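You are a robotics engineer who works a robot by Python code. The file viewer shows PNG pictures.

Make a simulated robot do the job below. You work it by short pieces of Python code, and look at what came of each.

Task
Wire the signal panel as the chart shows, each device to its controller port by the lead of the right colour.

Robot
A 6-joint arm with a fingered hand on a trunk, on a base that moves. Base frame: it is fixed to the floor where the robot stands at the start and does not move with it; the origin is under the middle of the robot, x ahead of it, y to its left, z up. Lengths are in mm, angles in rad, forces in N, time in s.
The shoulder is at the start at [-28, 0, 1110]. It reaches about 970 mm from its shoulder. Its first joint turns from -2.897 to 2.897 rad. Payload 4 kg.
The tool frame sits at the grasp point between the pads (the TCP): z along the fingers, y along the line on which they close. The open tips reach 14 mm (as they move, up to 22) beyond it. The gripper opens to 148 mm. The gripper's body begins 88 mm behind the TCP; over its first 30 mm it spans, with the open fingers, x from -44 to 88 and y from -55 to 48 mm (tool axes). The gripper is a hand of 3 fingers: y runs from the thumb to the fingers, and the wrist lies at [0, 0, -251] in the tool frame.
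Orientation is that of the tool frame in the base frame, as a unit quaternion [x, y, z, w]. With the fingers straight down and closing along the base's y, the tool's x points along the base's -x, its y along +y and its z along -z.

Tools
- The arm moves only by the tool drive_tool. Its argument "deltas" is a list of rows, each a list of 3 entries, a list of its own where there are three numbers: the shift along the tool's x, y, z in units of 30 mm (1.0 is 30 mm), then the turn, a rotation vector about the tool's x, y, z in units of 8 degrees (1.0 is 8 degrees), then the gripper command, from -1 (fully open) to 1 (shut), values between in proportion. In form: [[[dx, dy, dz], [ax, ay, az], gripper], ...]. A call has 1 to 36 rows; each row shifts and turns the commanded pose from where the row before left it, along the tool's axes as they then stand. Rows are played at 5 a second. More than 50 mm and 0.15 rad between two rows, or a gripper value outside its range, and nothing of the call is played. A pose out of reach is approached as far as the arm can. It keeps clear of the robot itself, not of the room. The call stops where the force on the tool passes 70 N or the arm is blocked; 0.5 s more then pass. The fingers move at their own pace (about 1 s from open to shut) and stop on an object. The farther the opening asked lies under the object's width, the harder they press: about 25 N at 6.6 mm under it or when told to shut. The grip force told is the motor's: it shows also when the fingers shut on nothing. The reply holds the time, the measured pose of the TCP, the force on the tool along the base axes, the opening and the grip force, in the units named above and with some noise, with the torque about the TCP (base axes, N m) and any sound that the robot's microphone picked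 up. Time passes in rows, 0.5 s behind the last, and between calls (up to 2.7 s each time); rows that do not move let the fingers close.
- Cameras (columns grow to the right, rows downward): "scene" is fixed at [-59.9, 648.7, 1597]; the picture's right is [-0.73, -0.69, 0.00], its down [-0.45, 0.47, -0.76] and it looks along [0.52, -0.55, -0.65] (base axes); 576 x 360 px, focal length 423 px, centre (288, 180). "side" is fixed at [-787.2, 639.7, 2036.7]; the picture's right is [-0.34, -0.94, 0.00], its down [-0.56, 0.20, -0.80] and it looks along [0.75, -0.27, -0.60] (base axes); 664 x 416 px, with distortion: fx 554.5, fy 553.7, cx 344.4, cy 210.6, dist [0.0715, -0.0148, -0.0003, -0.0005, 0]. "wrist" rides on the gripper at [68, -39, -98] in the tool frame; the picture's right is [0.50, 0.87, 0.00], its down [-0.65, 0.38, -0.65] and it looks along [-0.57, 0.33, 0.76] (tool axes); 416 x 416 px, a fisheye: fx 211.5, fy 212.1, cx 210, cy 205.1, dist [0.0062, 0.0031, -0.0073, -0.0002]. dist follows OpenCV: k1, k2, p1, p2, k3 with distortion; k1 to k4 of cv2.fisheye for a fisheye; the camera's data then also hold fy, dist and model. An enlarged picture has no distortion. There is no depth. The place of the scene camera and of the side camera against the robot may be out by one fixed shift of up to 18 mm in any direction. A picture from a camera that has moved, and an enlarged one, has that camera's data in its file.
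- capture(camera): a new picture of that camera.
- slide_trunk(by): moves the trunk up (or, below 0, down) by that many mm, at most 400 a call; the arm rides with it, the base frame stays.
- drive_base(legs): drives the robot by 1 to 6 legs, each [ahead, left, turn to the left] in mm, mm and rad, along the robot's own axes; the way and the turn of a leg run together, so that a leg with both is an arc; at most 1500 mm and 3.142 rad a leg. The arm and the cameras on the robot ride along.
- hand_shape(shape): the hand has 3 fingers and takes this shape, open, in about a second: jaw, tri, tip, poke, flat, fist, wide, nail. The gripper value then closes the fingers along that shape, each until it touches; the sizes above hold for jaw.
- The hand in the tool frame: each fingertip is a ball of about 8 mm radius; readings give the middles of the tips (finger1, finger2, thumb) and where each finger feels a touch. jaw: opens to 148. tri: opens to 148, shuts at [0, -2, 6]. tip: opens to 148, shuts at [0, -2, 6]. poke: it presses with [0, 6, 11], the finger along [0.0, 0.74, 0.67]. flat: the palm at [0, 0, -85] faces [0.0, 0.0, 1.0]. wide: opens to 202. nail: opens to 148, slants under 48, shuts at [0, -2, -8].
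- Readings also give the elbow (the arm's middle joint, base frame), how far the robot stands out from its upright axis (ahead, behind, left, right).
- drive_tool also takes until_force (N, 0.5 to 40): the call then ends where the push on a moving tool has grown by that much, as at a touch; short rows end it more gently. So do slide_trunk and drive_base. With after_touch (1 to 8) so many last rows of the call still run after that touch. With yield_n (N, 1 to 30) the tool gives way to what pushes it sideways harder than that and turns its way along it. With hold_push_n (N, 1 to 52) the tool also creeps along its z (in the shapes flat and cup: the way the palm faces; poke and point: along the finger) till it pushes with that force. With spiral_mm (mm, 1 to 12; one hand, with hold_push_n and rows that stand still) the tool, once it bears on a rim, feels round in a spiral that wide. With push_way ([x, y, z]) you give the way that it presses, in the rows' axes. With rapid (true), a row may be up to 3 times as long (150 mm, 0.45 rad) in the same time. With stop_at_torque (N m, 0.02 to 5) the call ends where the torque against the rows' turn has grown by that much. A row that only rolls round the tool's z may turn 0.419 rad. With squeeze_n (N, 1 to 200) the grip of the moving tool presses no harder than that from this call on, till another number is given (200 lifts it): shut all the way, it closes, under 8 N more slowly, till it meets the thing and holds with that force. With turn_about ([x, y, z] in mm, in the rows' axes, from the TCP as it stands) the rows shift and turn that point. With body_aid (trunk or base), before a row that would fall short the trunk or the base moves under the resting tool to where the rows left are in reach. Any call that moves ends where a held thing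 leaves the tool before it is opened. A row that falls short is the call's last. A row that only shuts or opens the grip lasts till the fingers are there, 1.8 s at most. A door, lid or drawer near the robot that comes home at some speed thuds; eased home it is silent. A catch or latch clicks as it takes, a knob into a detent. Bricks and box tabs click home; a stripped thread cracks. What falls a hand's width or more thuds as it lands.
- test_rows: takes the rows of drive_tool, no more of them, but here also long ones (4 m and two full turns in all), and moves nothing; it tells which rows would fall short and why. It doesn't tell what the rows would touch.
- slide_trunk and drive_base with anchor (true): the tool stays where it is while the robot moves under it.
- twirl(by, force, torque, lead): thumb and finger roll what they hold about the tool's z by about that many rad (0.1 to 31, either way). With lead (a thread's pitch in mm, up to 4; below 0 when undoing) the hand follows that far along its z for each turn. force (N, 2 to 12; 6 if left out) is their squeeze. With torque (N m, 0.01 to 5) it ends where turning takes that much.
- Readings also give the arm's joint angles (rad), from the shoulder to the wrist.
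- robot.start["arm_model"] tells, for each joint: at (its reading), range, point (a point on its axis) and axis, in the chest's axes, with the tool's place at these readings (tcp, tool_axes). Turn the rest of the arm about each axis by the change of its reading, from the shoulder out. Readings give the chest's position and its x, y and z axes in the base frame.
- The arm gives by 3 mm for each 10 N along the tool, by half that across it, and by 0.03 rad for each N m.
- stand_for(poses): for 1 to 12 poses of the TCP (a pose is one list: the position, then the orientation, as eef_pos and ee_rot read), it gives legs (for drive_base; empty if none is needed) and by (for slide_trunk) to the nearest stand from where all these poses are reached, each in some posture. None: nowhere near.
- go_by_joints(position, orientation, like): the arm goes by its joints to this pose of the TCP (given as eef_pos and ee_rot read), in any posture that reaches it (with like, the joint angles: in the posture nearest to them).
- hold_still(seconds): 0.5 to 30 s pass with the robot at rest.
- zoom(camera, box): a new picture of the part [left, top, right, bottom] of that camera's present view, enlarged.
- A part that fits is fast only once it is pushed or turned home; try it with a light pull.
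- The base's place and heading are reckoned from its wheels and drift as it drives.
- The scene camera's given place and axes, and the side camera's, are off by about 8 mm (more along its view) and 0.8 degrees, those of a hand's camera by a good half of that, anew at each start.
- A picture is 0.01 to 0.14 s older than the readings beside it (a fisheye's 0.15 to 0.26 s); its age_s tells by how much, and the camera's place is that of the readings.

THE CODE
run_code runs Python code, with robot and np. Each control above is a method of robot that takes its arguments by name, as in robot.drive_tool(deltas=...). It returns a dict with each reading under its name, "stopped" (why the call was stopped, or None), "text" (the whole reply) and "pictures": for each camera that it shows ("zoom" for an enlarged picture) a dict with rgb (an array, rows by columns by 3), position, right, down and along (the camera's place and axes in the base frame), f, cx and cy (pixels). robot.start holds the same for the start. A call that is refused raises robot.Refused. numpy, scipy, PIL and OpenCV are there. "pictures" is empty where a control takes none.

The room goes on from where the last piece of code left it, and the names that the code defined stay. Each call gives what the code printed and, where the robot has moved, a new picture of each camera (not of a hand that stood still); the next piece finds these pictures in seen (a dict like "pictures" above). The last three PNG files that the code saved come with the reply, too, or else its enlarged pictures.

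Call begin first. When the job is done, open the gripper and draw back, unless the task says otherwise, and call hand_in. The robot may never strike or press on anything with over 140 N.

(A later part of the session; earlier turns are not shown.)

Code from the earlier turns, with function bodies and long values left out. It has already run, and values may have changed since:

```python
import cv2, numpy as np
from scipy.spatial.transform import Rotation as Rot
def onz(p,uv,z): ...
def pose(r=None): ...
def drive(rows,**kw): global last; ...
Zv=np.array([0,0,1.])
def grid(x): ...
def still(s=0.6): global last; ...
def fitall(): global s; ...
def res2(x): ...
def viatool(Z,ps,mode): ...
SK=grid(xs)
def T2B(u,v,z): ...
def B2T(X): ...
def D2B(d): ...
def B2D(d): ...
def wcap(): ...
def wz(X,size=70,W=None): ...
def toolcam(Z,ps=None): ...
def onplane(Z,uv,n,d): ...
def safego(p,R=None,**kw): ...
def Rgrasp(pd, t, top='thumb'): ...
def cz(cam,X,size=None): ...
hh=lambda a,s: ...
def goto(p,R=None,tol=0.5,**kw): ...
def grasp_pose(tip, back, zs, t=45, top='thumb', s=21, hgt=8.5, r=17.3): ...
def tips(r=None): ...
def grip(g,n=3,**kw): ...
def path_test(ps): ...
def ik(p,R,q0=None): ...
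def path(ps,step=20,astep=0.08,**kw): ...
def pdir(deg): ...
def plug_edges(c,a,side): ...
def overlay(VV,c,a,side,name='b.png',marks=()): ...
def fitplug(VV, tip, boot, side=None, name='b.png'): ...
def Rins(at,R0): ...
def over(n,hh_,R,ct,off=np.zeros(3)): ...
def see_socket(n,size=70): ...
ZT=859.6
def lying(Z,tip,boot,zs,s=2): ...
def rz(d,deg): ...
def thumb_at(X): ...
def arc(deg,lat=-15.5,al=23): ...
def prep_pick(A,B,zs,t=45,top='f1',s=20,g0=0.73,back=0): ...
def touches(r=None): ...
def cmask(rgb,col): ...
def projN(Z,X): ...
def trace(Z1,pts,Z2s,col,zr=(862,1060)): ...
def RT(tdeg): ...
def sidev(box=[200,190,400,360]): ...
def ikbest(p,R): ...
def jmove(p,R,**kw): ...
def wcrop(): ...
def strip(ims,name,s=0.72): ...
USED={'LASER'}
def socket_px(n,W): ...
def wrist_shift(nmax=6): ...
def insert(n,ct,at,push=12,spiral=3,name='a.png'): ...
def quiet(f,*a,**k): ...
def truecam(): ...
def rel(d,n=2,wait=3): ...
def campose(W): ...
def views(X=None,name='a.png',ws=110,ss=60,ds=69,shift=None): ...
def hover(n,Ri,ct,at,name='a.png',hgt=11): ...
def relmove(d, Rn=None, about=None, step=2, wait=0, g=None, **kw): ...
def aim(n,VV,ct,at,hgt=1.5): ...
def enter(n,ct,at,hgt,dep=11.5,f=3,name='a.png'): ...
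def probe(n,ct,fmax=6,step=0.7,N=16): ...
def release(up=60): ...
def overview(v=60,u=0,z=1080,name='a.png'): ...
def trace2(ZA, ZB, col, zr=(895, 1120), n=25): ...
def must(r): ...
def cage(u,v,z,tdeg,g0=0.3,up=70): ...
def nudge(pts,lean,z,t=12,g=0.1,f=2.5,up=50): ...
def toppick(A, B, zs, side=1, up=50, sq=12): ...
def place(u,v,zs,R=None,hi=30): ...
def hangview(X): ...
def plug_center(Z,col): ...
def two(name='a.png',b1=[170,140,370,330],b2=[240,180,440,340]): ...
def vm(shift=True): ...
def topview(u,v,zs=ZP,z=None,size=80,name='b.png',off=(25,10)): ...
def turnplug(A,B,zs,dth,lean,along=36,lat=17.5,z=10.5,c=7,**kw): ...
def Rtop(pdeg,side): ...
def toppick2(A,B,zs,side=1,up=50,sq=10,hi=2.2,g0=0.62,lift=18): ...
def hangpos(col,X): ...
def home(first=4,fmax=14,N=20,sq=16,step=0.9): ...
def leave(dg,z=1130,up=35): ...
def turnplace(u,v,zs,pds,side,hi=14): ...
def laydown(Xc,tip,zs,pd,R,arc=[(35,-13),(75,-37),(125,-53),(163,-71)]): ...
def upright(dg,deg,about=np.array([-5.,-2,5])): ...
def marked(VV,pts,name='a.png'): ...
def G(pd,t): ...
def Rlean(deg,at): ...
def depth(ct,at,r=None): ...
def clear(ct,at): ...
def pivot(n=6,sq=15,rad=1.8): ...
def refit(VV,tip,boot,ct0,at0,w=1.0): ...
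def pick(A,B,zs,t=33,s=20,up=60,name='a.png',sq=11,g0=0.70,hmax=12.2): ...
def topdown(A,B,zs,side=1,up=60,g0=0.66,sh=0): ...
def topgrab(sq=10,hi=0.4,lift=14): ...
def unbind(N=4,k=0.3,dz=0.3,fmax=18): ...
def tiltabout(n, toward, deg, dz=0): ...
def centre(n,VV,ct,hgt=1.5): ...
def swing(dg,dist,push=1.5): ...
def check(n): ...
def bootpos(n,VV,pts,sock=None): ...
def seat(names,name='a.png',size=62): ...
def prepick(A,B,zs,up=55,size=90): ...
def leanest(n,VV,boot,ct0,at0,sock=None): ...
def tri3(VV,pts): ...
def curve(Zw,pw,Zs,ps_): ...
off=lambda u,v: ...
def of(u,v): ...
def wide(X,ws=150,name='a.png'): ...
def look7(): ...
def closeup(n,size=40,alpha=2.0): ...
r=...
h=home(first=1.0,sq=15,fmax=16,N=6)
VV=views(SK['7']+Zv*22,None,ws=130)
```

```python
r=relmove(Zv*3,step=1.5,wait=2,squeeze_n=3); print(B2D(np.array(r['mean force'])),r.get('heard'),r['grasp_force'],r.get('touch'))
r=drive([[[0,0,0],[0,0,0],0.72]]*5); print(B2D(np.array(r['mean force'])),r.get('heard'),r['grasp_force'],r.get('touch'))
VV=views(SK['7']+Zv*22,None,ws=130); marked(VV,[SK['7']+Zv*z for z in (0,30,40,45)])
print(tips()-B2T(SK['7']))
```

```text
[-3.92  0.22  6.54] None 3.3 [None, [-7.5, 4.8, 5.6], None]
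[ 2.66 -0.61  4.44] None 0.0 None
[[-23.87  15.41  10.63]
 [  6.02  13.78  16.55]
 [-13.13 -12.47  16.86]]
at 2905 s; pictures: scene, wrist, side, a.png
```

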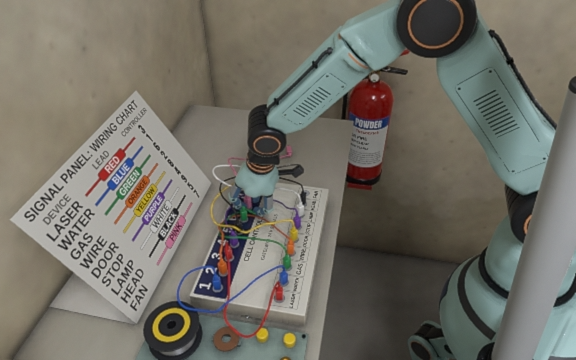

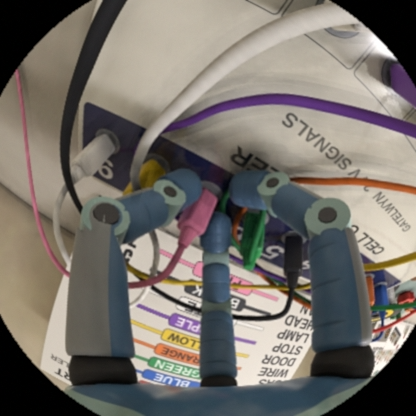

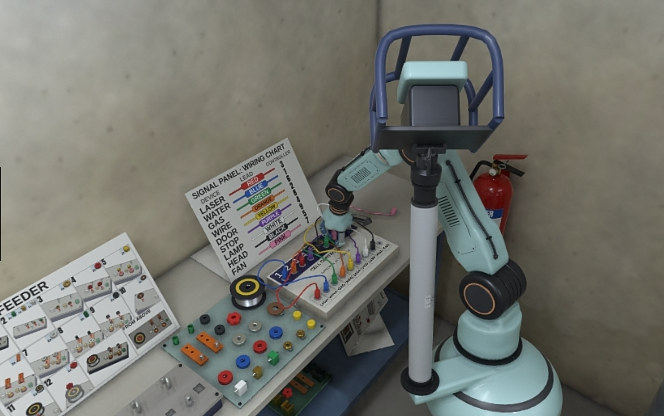

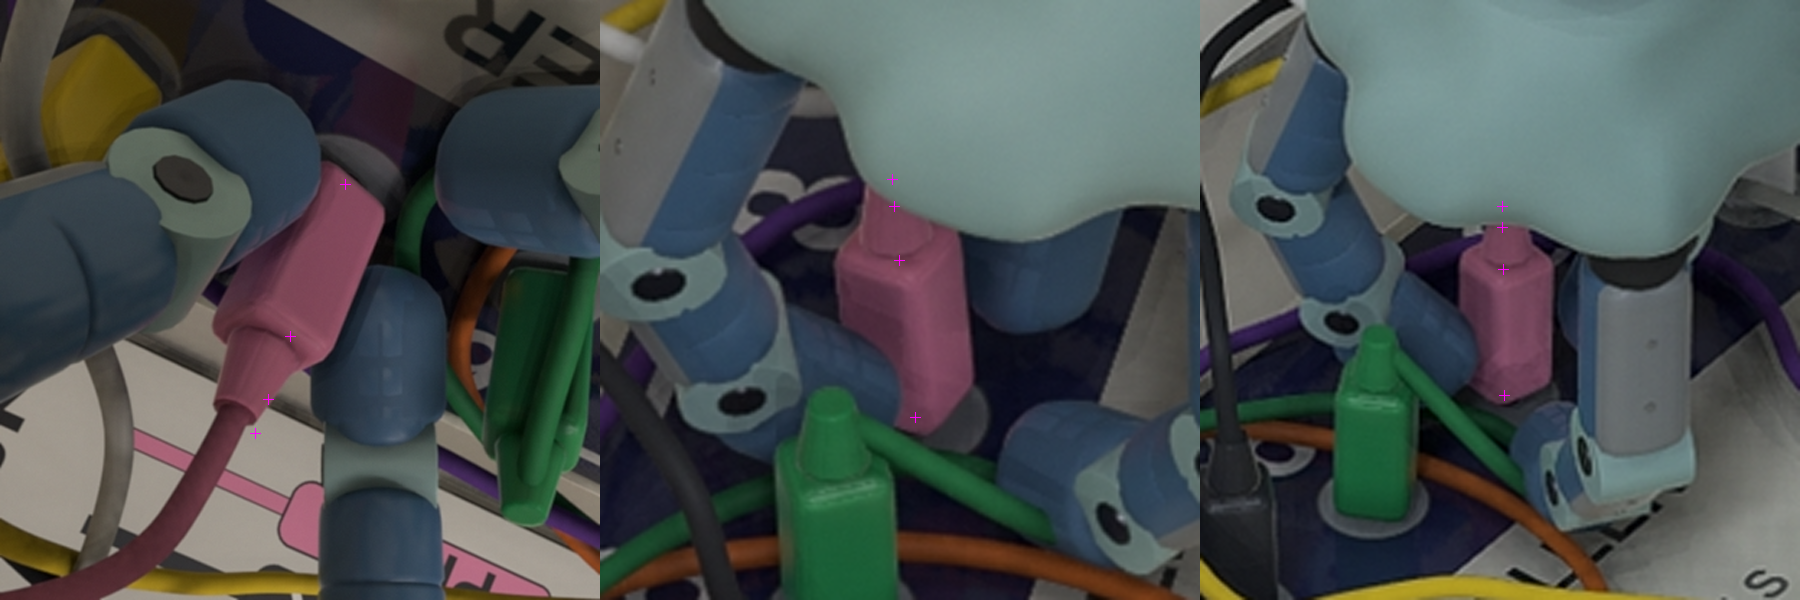

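```python
r=relmove(Zv*9,step=2,wait=2); print(B2D(np.array(r['mean force'])),r.get('heard'),r['grasp_force'],r.get('touch'))
VV=views(SK['7']+Zv*22,None,ws=130); marked(VV,[SK['7']+Zv*z for z in (0,30,40,45)])
print(tips()-B2T(SK['7'])); p,R=pose(); print(B2D(p-SK['7']),B2D(R[:,2]))
```

```text
[ 2.88 -0.32  5.4 ] None 0.0 None
[[-25.12  16.49  12.84]
 [  9.13  13.21  23.01]
 [ -8.28 -13.54  23.41]]
[-8.87  5.94 26.62] [ 0.22 -0.16 -0.96]
at 2907 s; pictures: scene, wrist, side, a.png
```

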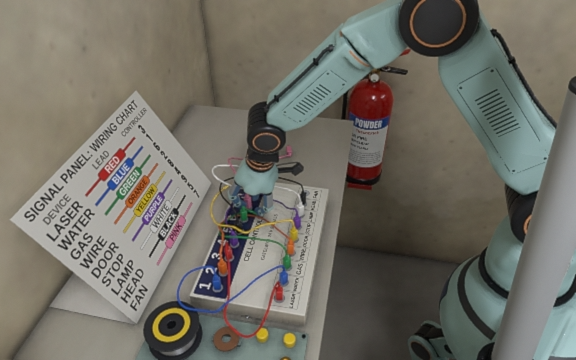

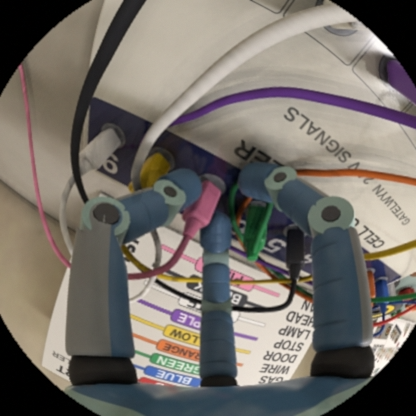

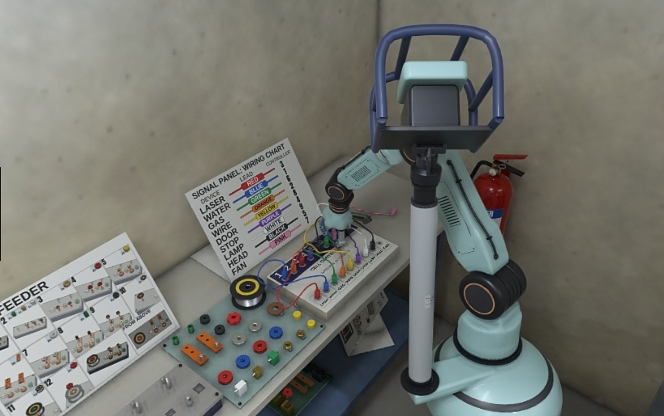

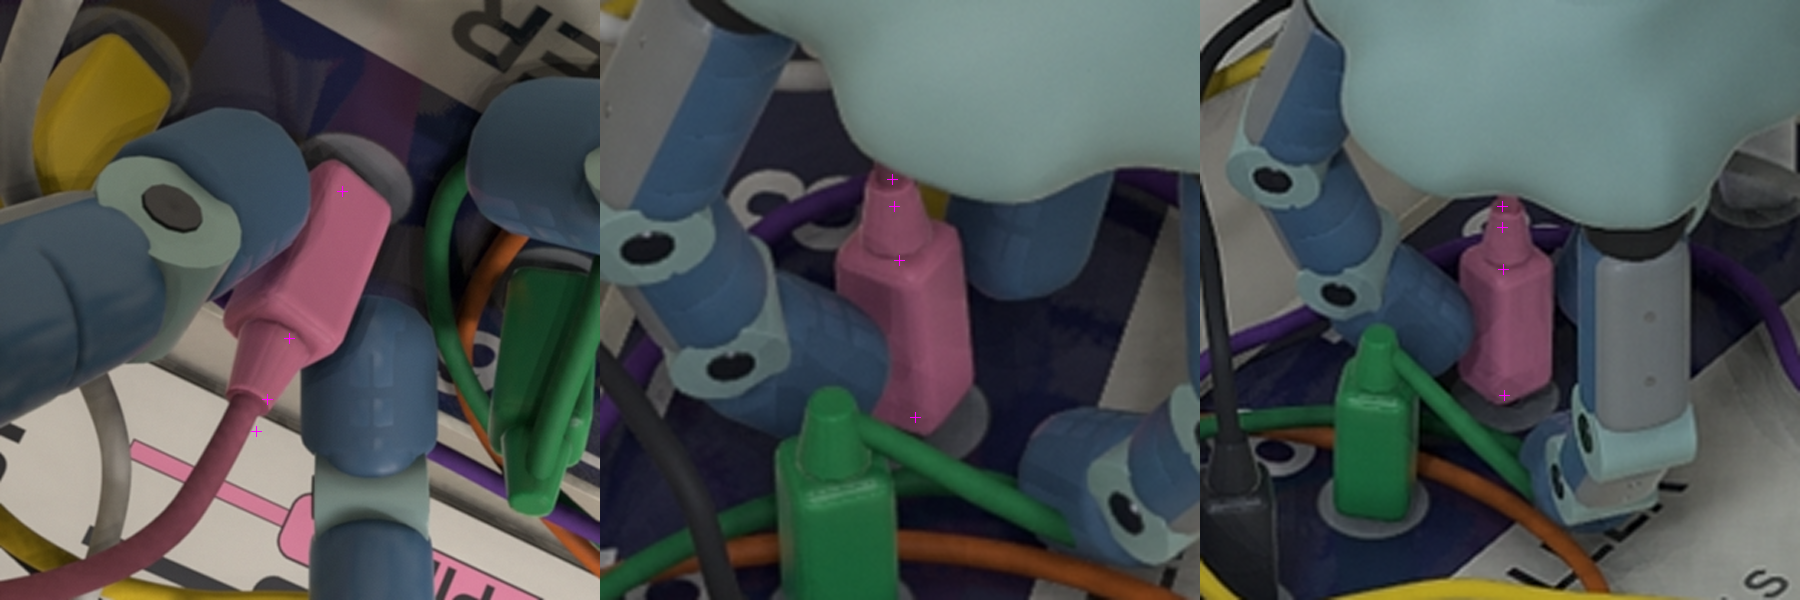

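```python
r=relmove(Zv*8,step=2,wait=2); print(B2D(np.array(r['mean force'])),r.get('heard'),r['grasp_force'],r.get('touch'))
VV=views(SK['7']+Zv*22,None,ws=130); marked(VV,[SK['7']+Zv*z for z in (0,30,40,45)])
print(tips()-B2T(SK['7'])); p,R=pose(); print(B2D(p-SK['7']),B2D(R[:,2]),r['fingertips'])
```

```text
[-0.29 -0.28  0.24] None 0.1 None
[[-25.14  14.21  20.49]
 [  6.91  13.06  27.83]
 [-10.52 -13.68  28.37]]
[-11.09   5.81  31.52] [ 0.22 -0.16 -0.96] [[16.6, 8.7, 6.2], [-16.3, 9.2, 6.3], [-0.8, -18.7, 6.3]]
at 2909 s; pictures: scene, wrist, side, a.png
```

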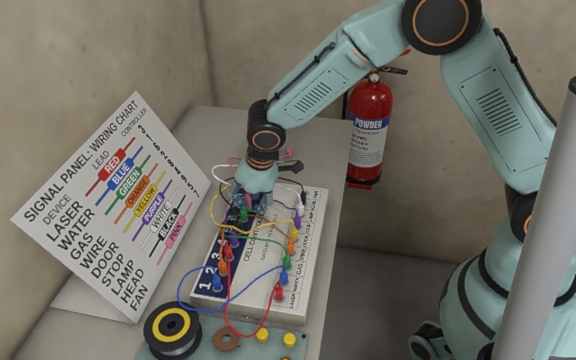

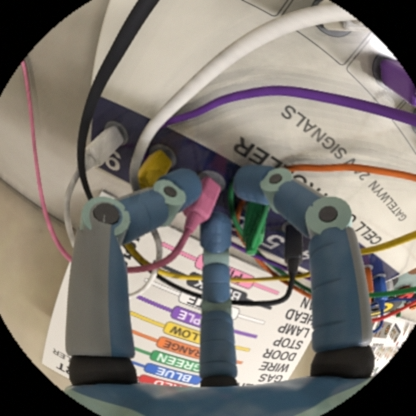

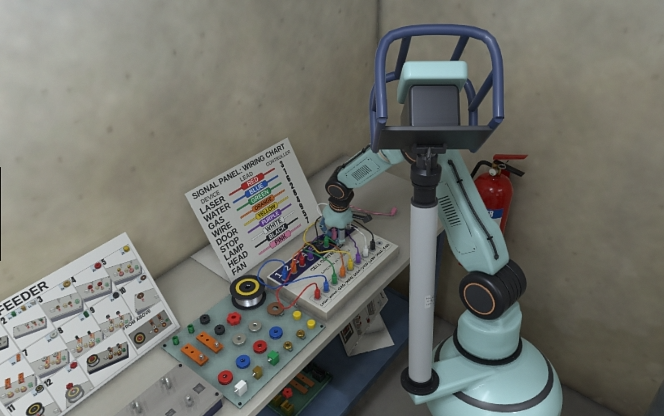

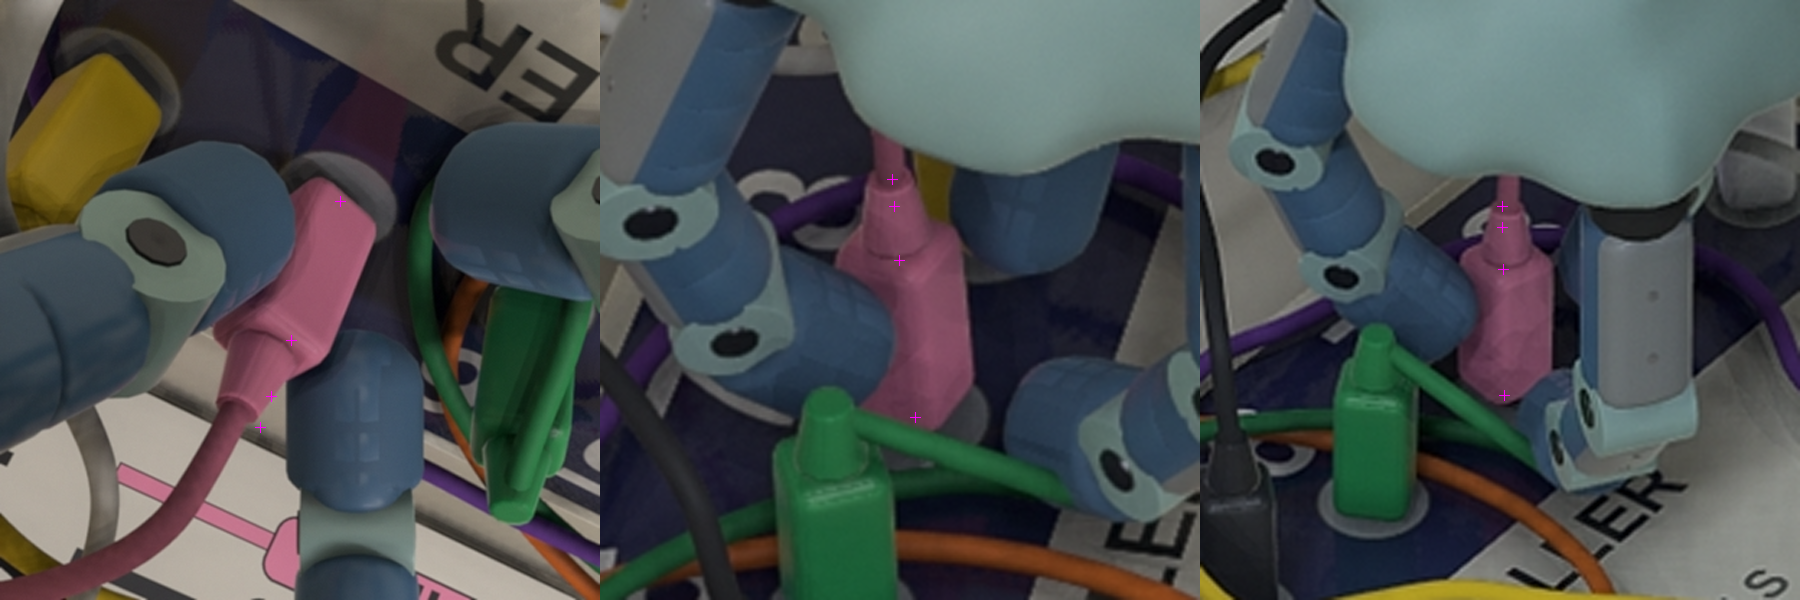

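```python
d=bootpos('7',VV,[(239,408),(890,178),(1507,208)],sock=(341,198))
Rv=G(155,0)
p,R=pose()
r=path([(p+of(5,-2)+Zv*8,R),(SK['7']+of(-2,0)+Zv*49,G(150,-8)),(SK['7']+of(0,-0.8)+Zv*47,Rv)],step=2.5,astep=0.04,until_force=2.5)
r=still(0.6); print(B2D(np.array(r['mean force'])),r.get('heard'),r.get('touch')); print(tips()-B2T(SK['7']))
VV=views(SK['7']+Zv*22,None,ws=130); marked(VV,[SK['7']+Zv*z for z in (0,30,40,45)])
```

```text
boot-socket [ 1.3  -2.85 42.66] tilt 4.0 toward -66.0 [0.74, 0.26, 0.48]
[-0.21  0.34  0.43] None None
[[-16.78   6.27  40.29]
 [ 15.93   9.79  40.3 ]
 [  2.47 -19.58  41.96]]
at 2913 s; pictures: scene, wrist, side, a.png
```

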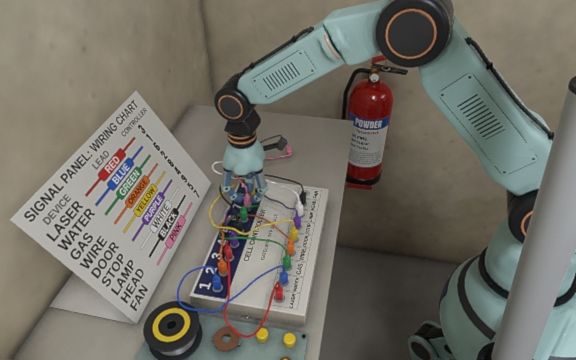

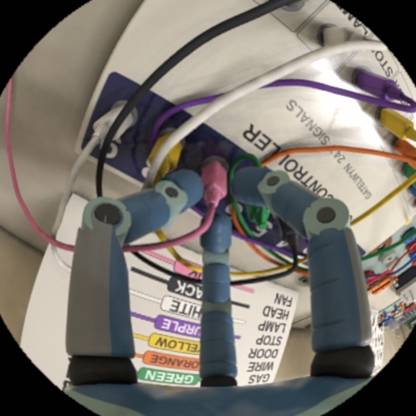

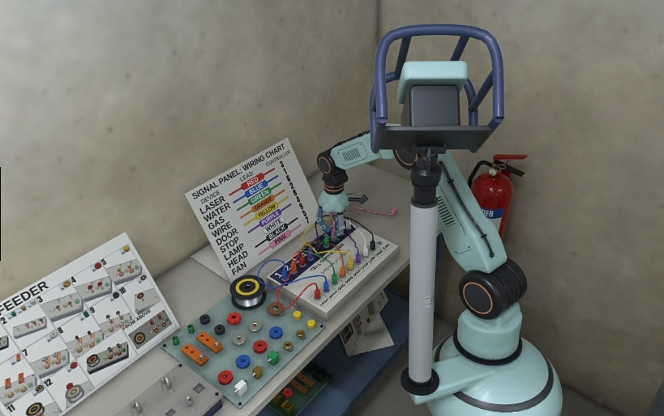

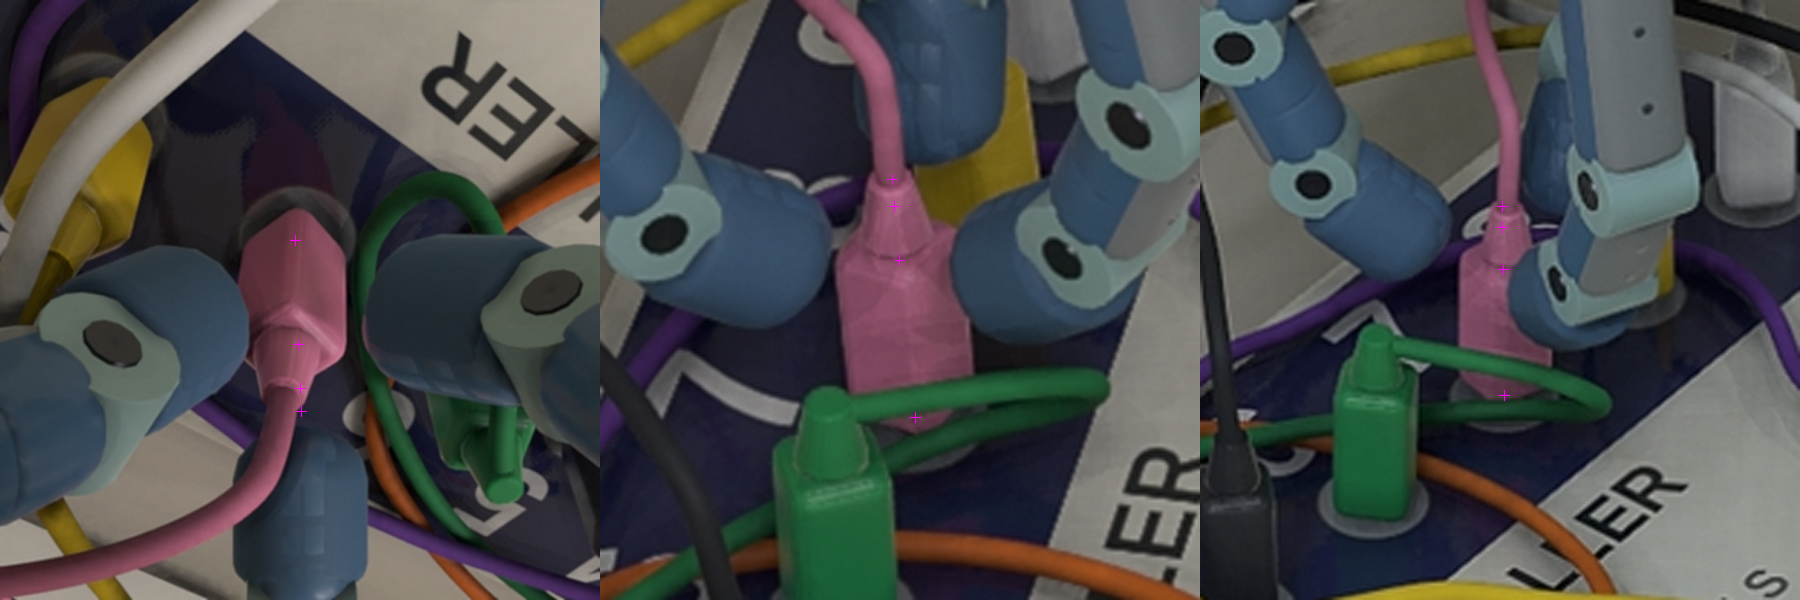

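```python
r=relmove(of(-0.3,0.6)-Zv*1.0,wait=1)
r=drive([[[0,0,0],[0,0,0],1.0]]*7,squeeze_n=7); print(B2D(np.array(r['mean force'])),r.get('heard'),r['grasp_force'],r['fingertips'],r.get('touch'))
print(tips()-B2T(SK['7']))
VV=views(SK['7']+Zv*22,None,ws=130); marked(VV,[SK['7']+Zv*z for z in (0,30,40,45)])
```

```text
[0.45 0.24 1.99] None 7.2 [[5.6, 5.0, 5.7], [-10.5, 6.8, 7.4], [0.1, -7.8, 6.3]] [[1.3, 2.7, 9.0], [-10.2, 3.6, 15.0], [-1.3, -3.1, 6.8]]
[[-5.4   4.47 41.42]
 [10.46  7.78 39.77]
 [ 1.27 -7.76 40.79]]
at 2915 s; pictures: scene, wrist, side, a.png
```

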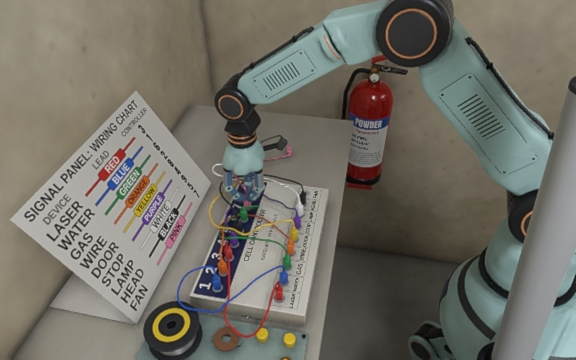

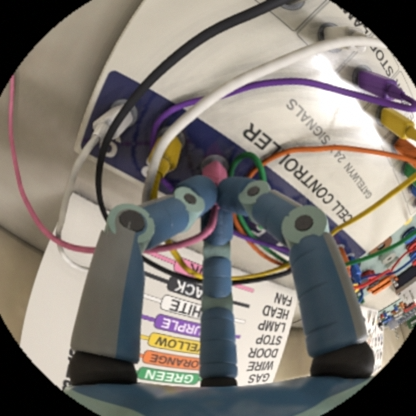

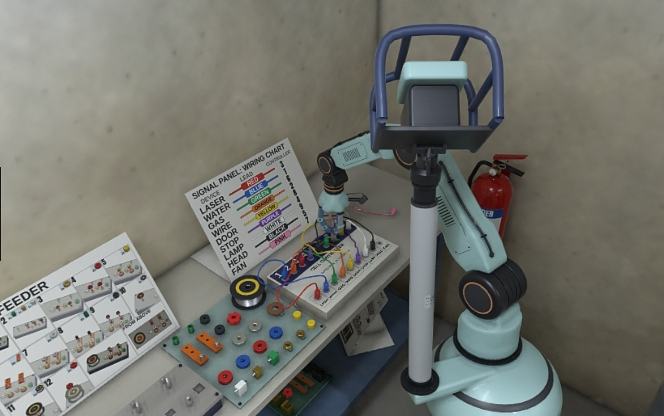

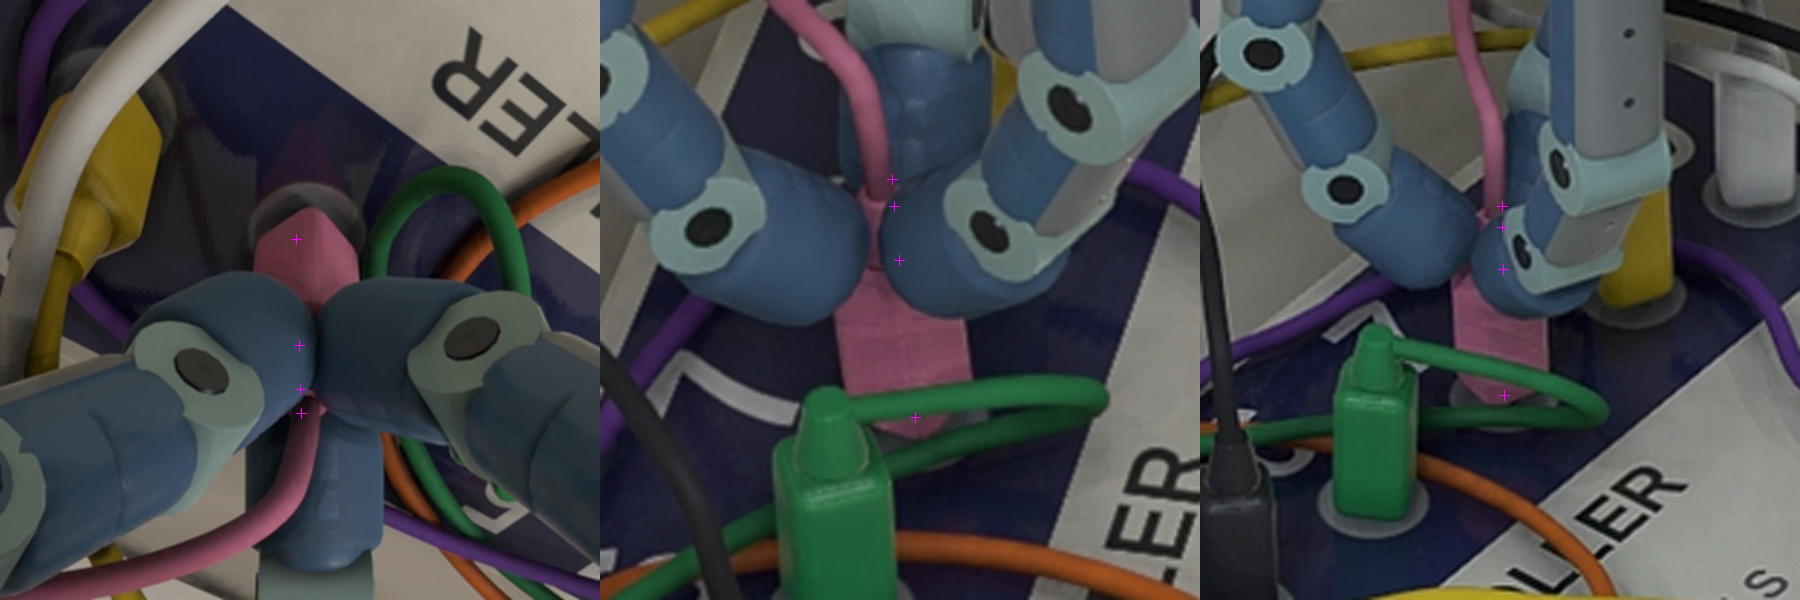

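```python
d=bootpos('7',VV,[(310,402),(878,197),(1491,215)],sock=(305,231))
r=relmove(of(-2.2,-1.0),step=1.2,wait=2); print(B2D(np.array(r['mean force'])),r.get('heard'),r['grasp_force'],r['fingertips'],r.get('touch'))
VV=views(SK['7']+Zv*22,None,ws=130); marked(VV,[SK['7']+Zv*z for z in (0,30,40,45)])
```

```text
boot-socket [ 1.8   1.04 42.47] tilt 2.7 toward 30.0 [0.02, 0.1, 0.12]
[2.74 0.86 2.49] None 6.7 [[5.6, 5.0, 5.7], [-10.5, 6.8, 7.4], [0.1, -7.8, 6.3]] [[1.5, 1.8, 7.5], [-10.8, 3.5, 15.3], [-0.3, -2.8, 8.6]]
at 2916 s; pictures: scene, wrist, side, a.png
```

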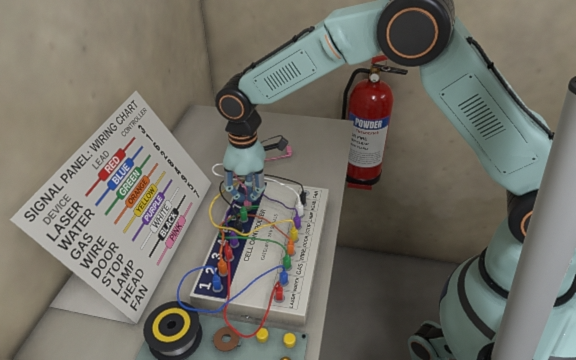

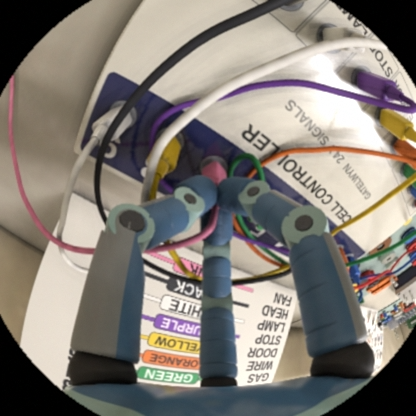

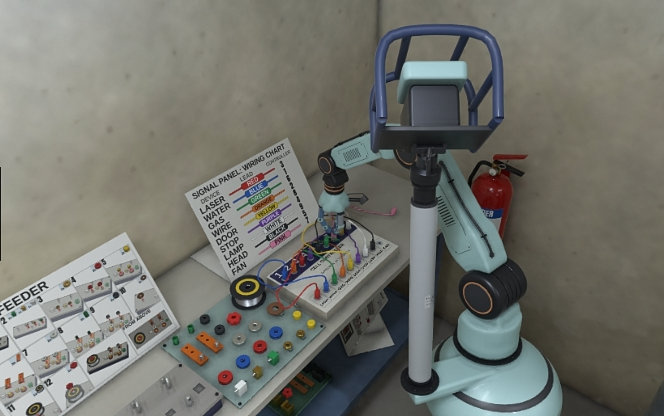

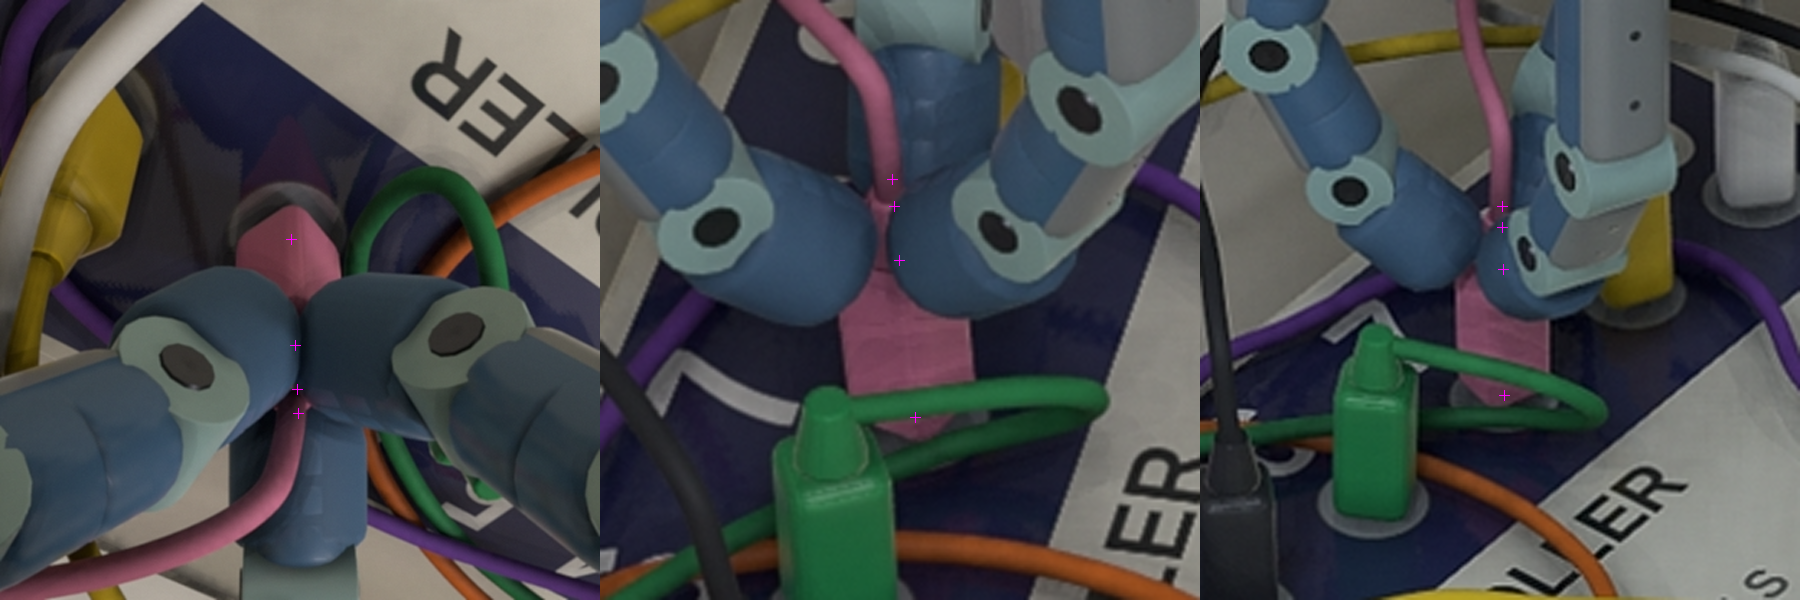

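```python
r=relmove(of(1.0,0.3),step=1.2,wait=2); print(B2D(np.array(r['mean force'])))
h=home(first=2.5,sq=12,fmax=17,N=8); print(h)
VV=views(SK['7']+Zv*22,None,ws=130); marked(VV,[SK['7']+Zv*z for z in (0,30,40,45)])
```

```text
[2.7  1.26 2.8 ]
first -0.4 [3.06 1.68 5.89] None 11.5 [[1.2, 4.4, 9.3], [-10.2, 3.7, 15.0], [-2.1, -3.2, 6.9]]
0 -0.7 [3.76 2.37 8.11] None 11.6 [[1.5, 4.4, 9.4], [-10.4, 3.7, 15.7], [-1.9, -3.1, 8.0]]
1 -1.1 [3.75 1.64 9.57] snap 11.6 [[0.9, 4.0, 8.4], [-11.0, 4.5, 14.8], [-1.9, -4.0, 8.8]]
snap
at 2919 s; pictures: scene, wrist, side, a.png
```

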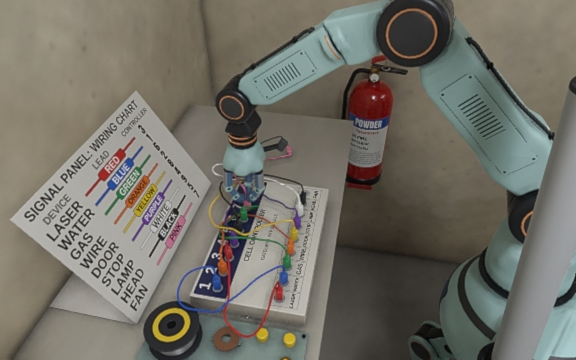

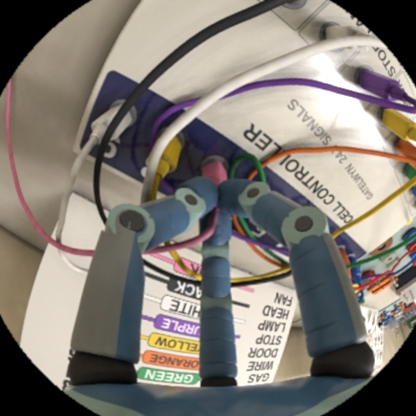

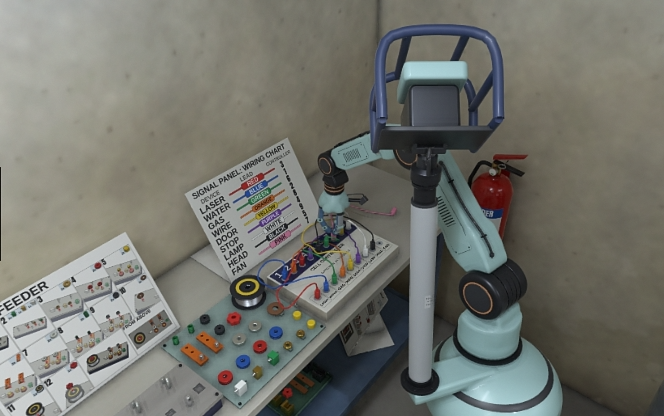

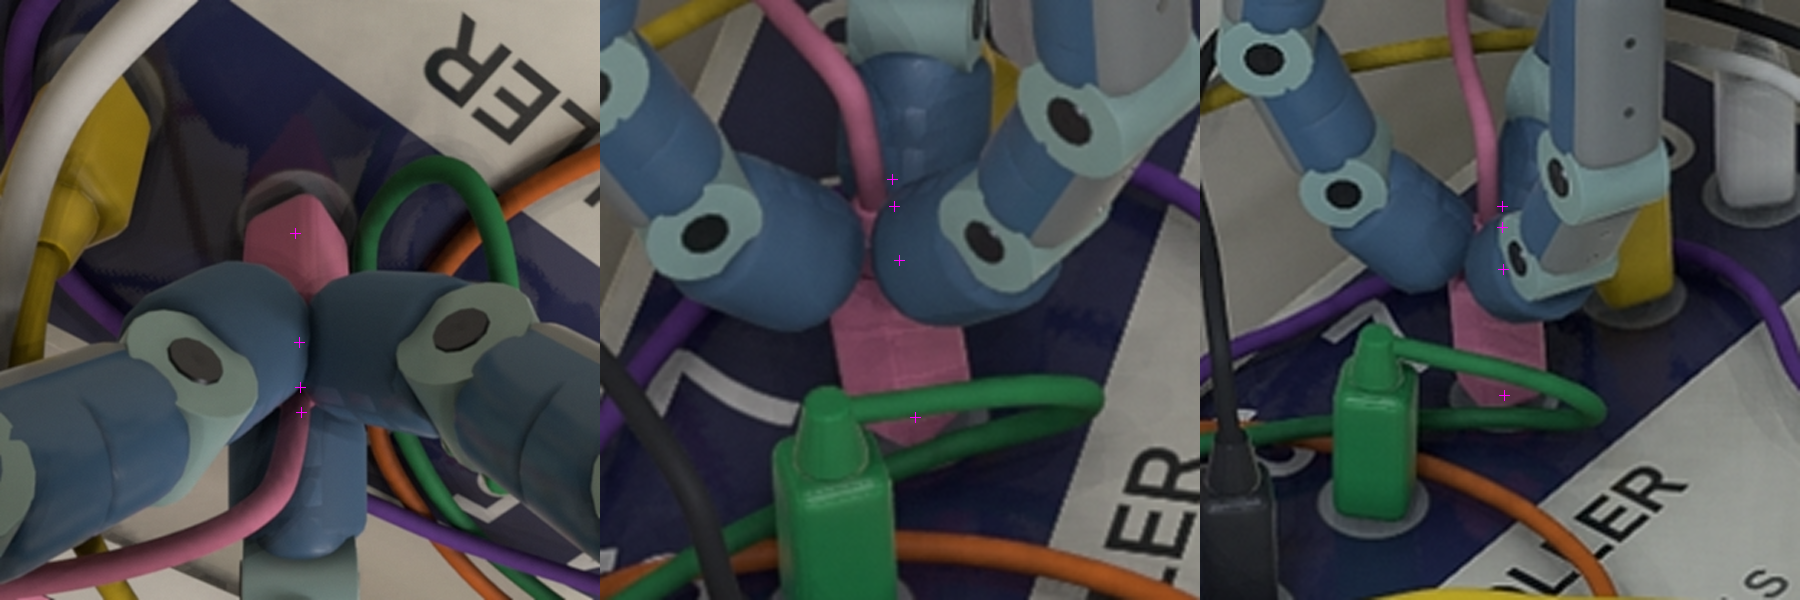

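```python
r=relmove(Zv*2.8,step=1.4,wait=2); print(B2D(np.array(r['mean force'])),r.get('heard'))
r=drive([[[0,0,0],[0,0,0],0.72]]*5); print(B2D(np.array(r['mean force'])),r.get('heard'),r['grasp_force'],r.get('touch'))
VV=views(SK['7']+Zv*22,None,ws=130); marked(VV,[SK['7']+Zv*z for z in (0,30,40,45)])
print(tips()-B2T(SK['7']))
```

```text
[3.61 1.91 2.42] None
[ 0.02  0.52 -0.14] None 0.1 None
[[-18.45   8.09  39.63]
 [ 13.09  12.3   40.  ]
 [  0.38 -17.59  40.12]]
at 2923 s; pictures: scene, wrist, side, a.png
```

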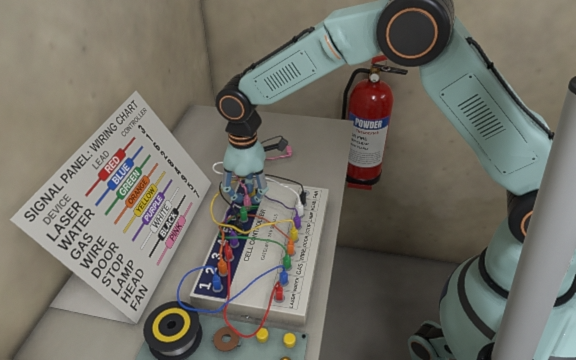

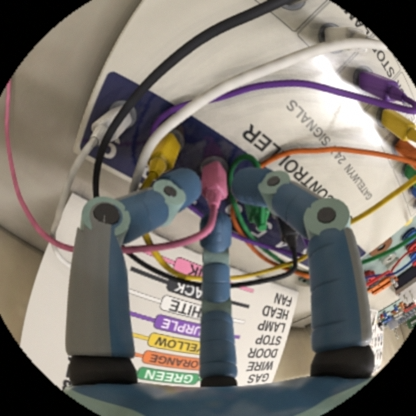

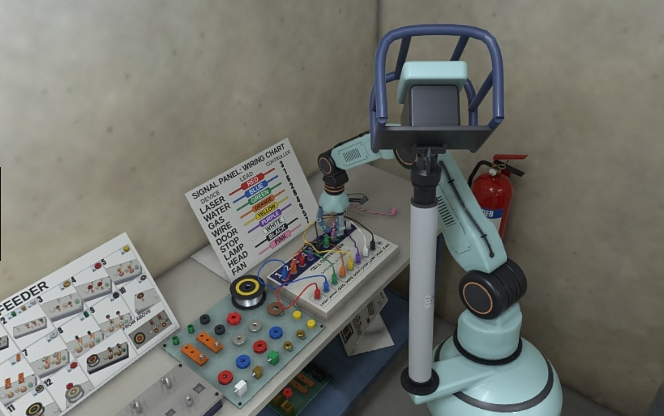

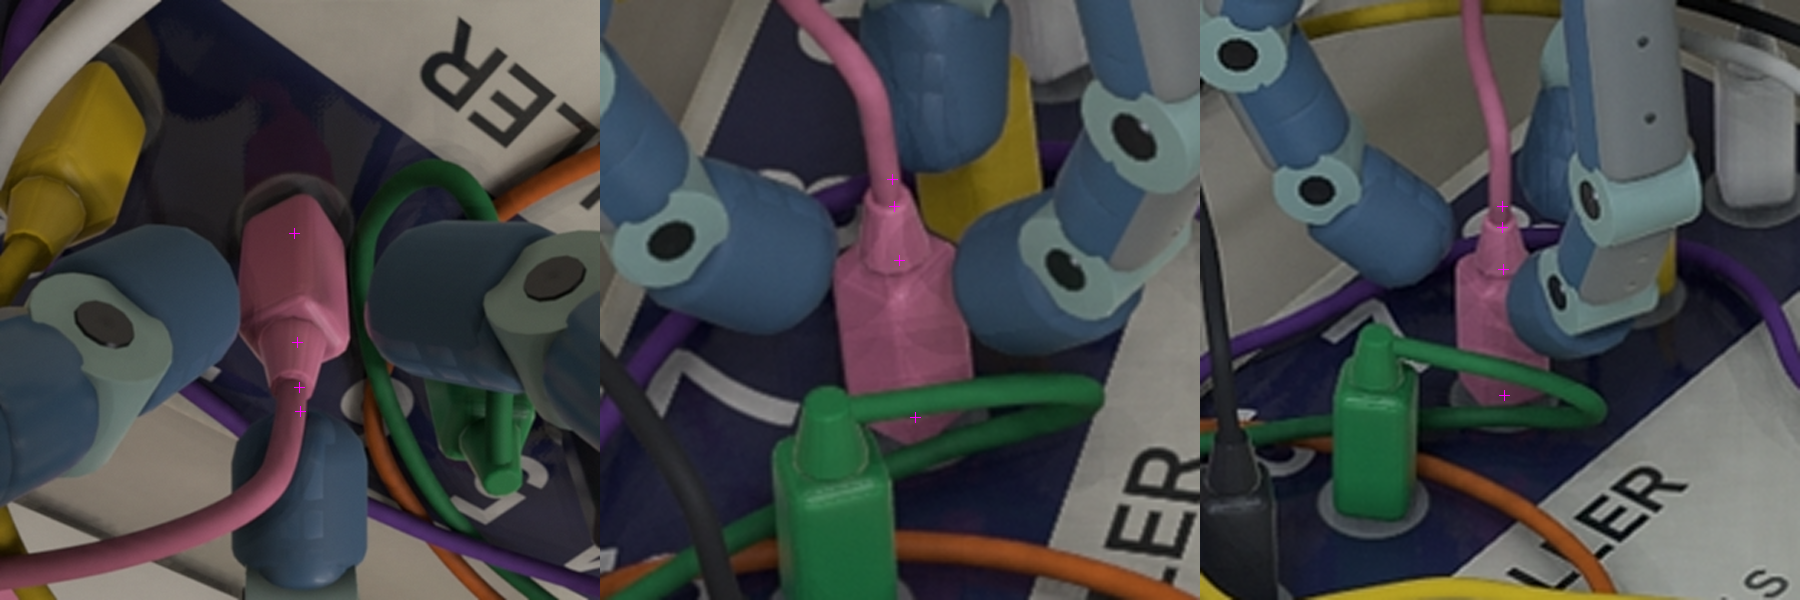

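```python
USED.add('7')
r=drive([[[0,0,0],[0,0,0],0.62]]*3)
r=relmove(Zv*40,step=5,until_force=2.5); print(r.get('touch'),r.get('heard'))
p,R=pose()
r=path([(p+of(-15,12)+Zv*45,G(140,0)),(np.r_[(p+of(-40,25))[:2],1150],G(120,0))],step=8,until_force=2.5); print(r.get('heard'),r.get('touch'))
Z,D=overview(v=-170,u=0,z=1170)
```

```text
None None
None None
at 2938 s; pictures: scene, wrist, side, a.png
```

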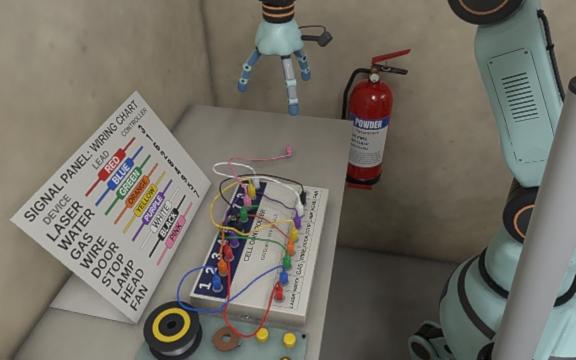

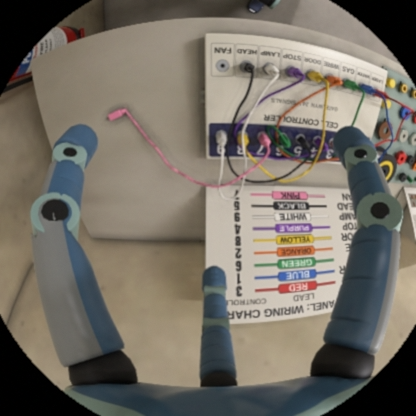

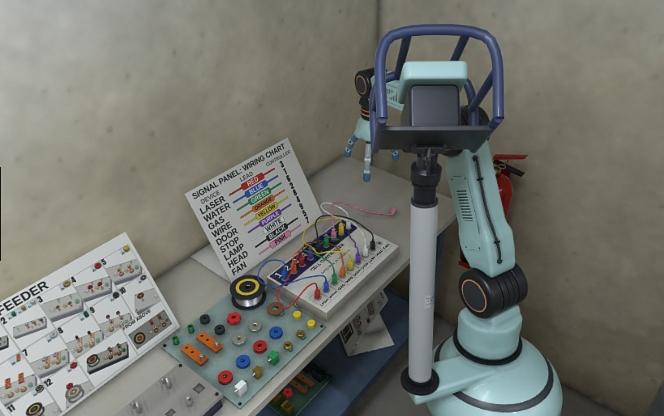

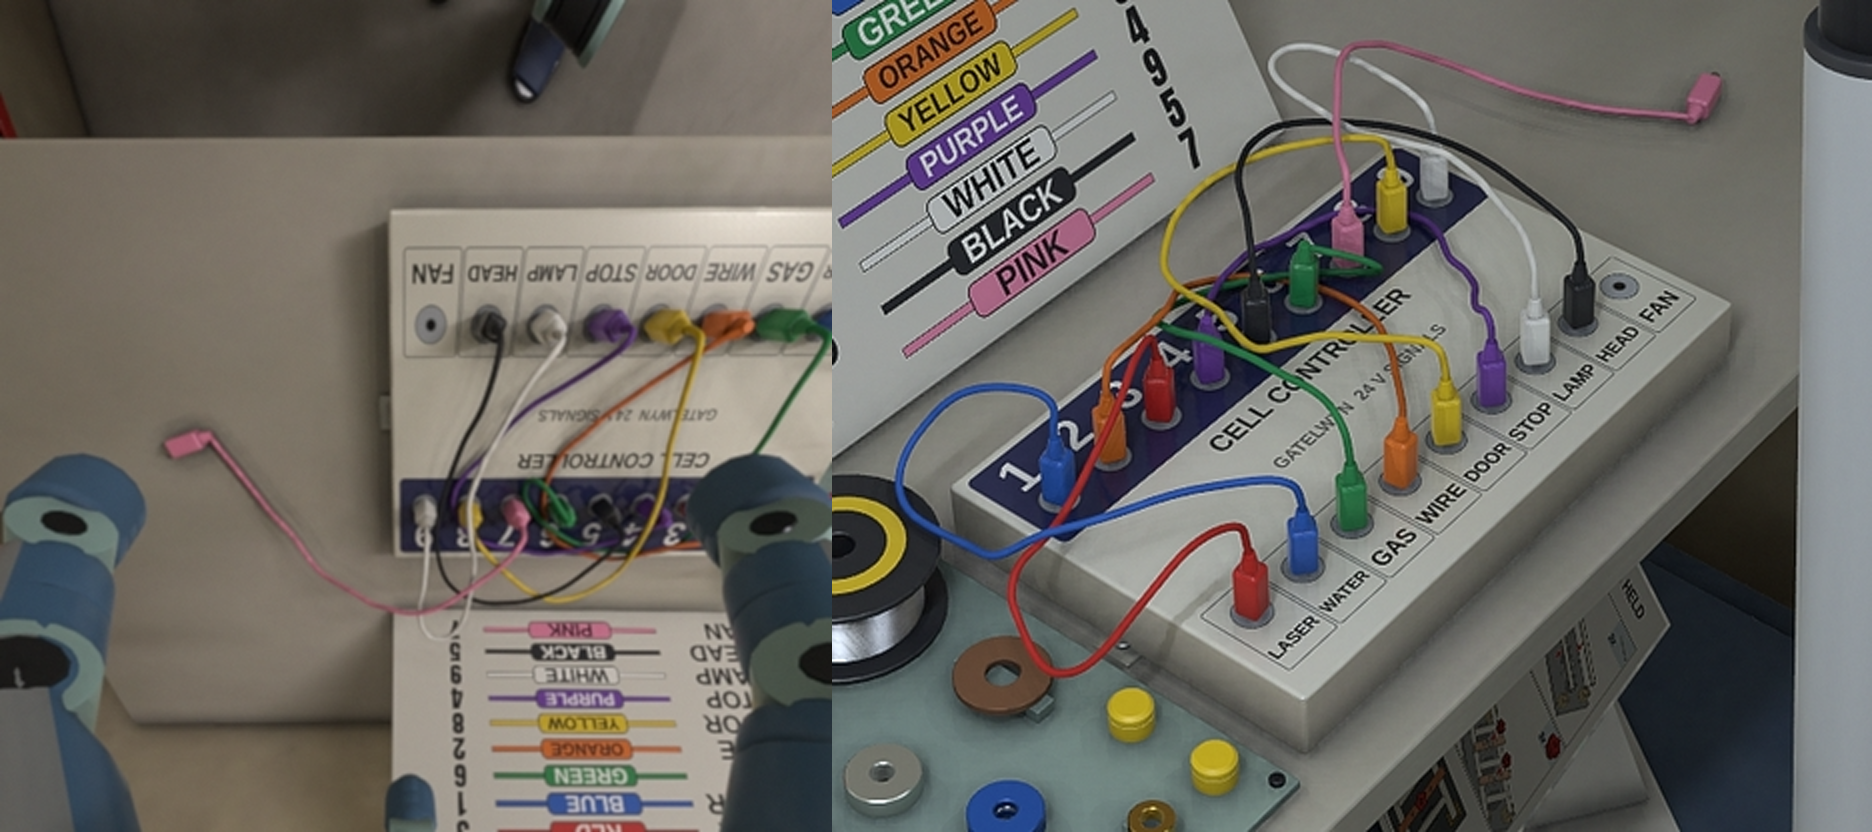

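```python
Xb=onz(Z,np.array([186,444.])/2,ZT+7); print(B2T(Xb))
u,v=B2T(Xb)[:2]
Z=topview(u,v,ZT,z=ZT+190,size=130,off=(-25,40))
```

```text
[  19.13 -359.67  866.6 ]
at 2942 s; pictures: scene, wrist, side, b.png
```

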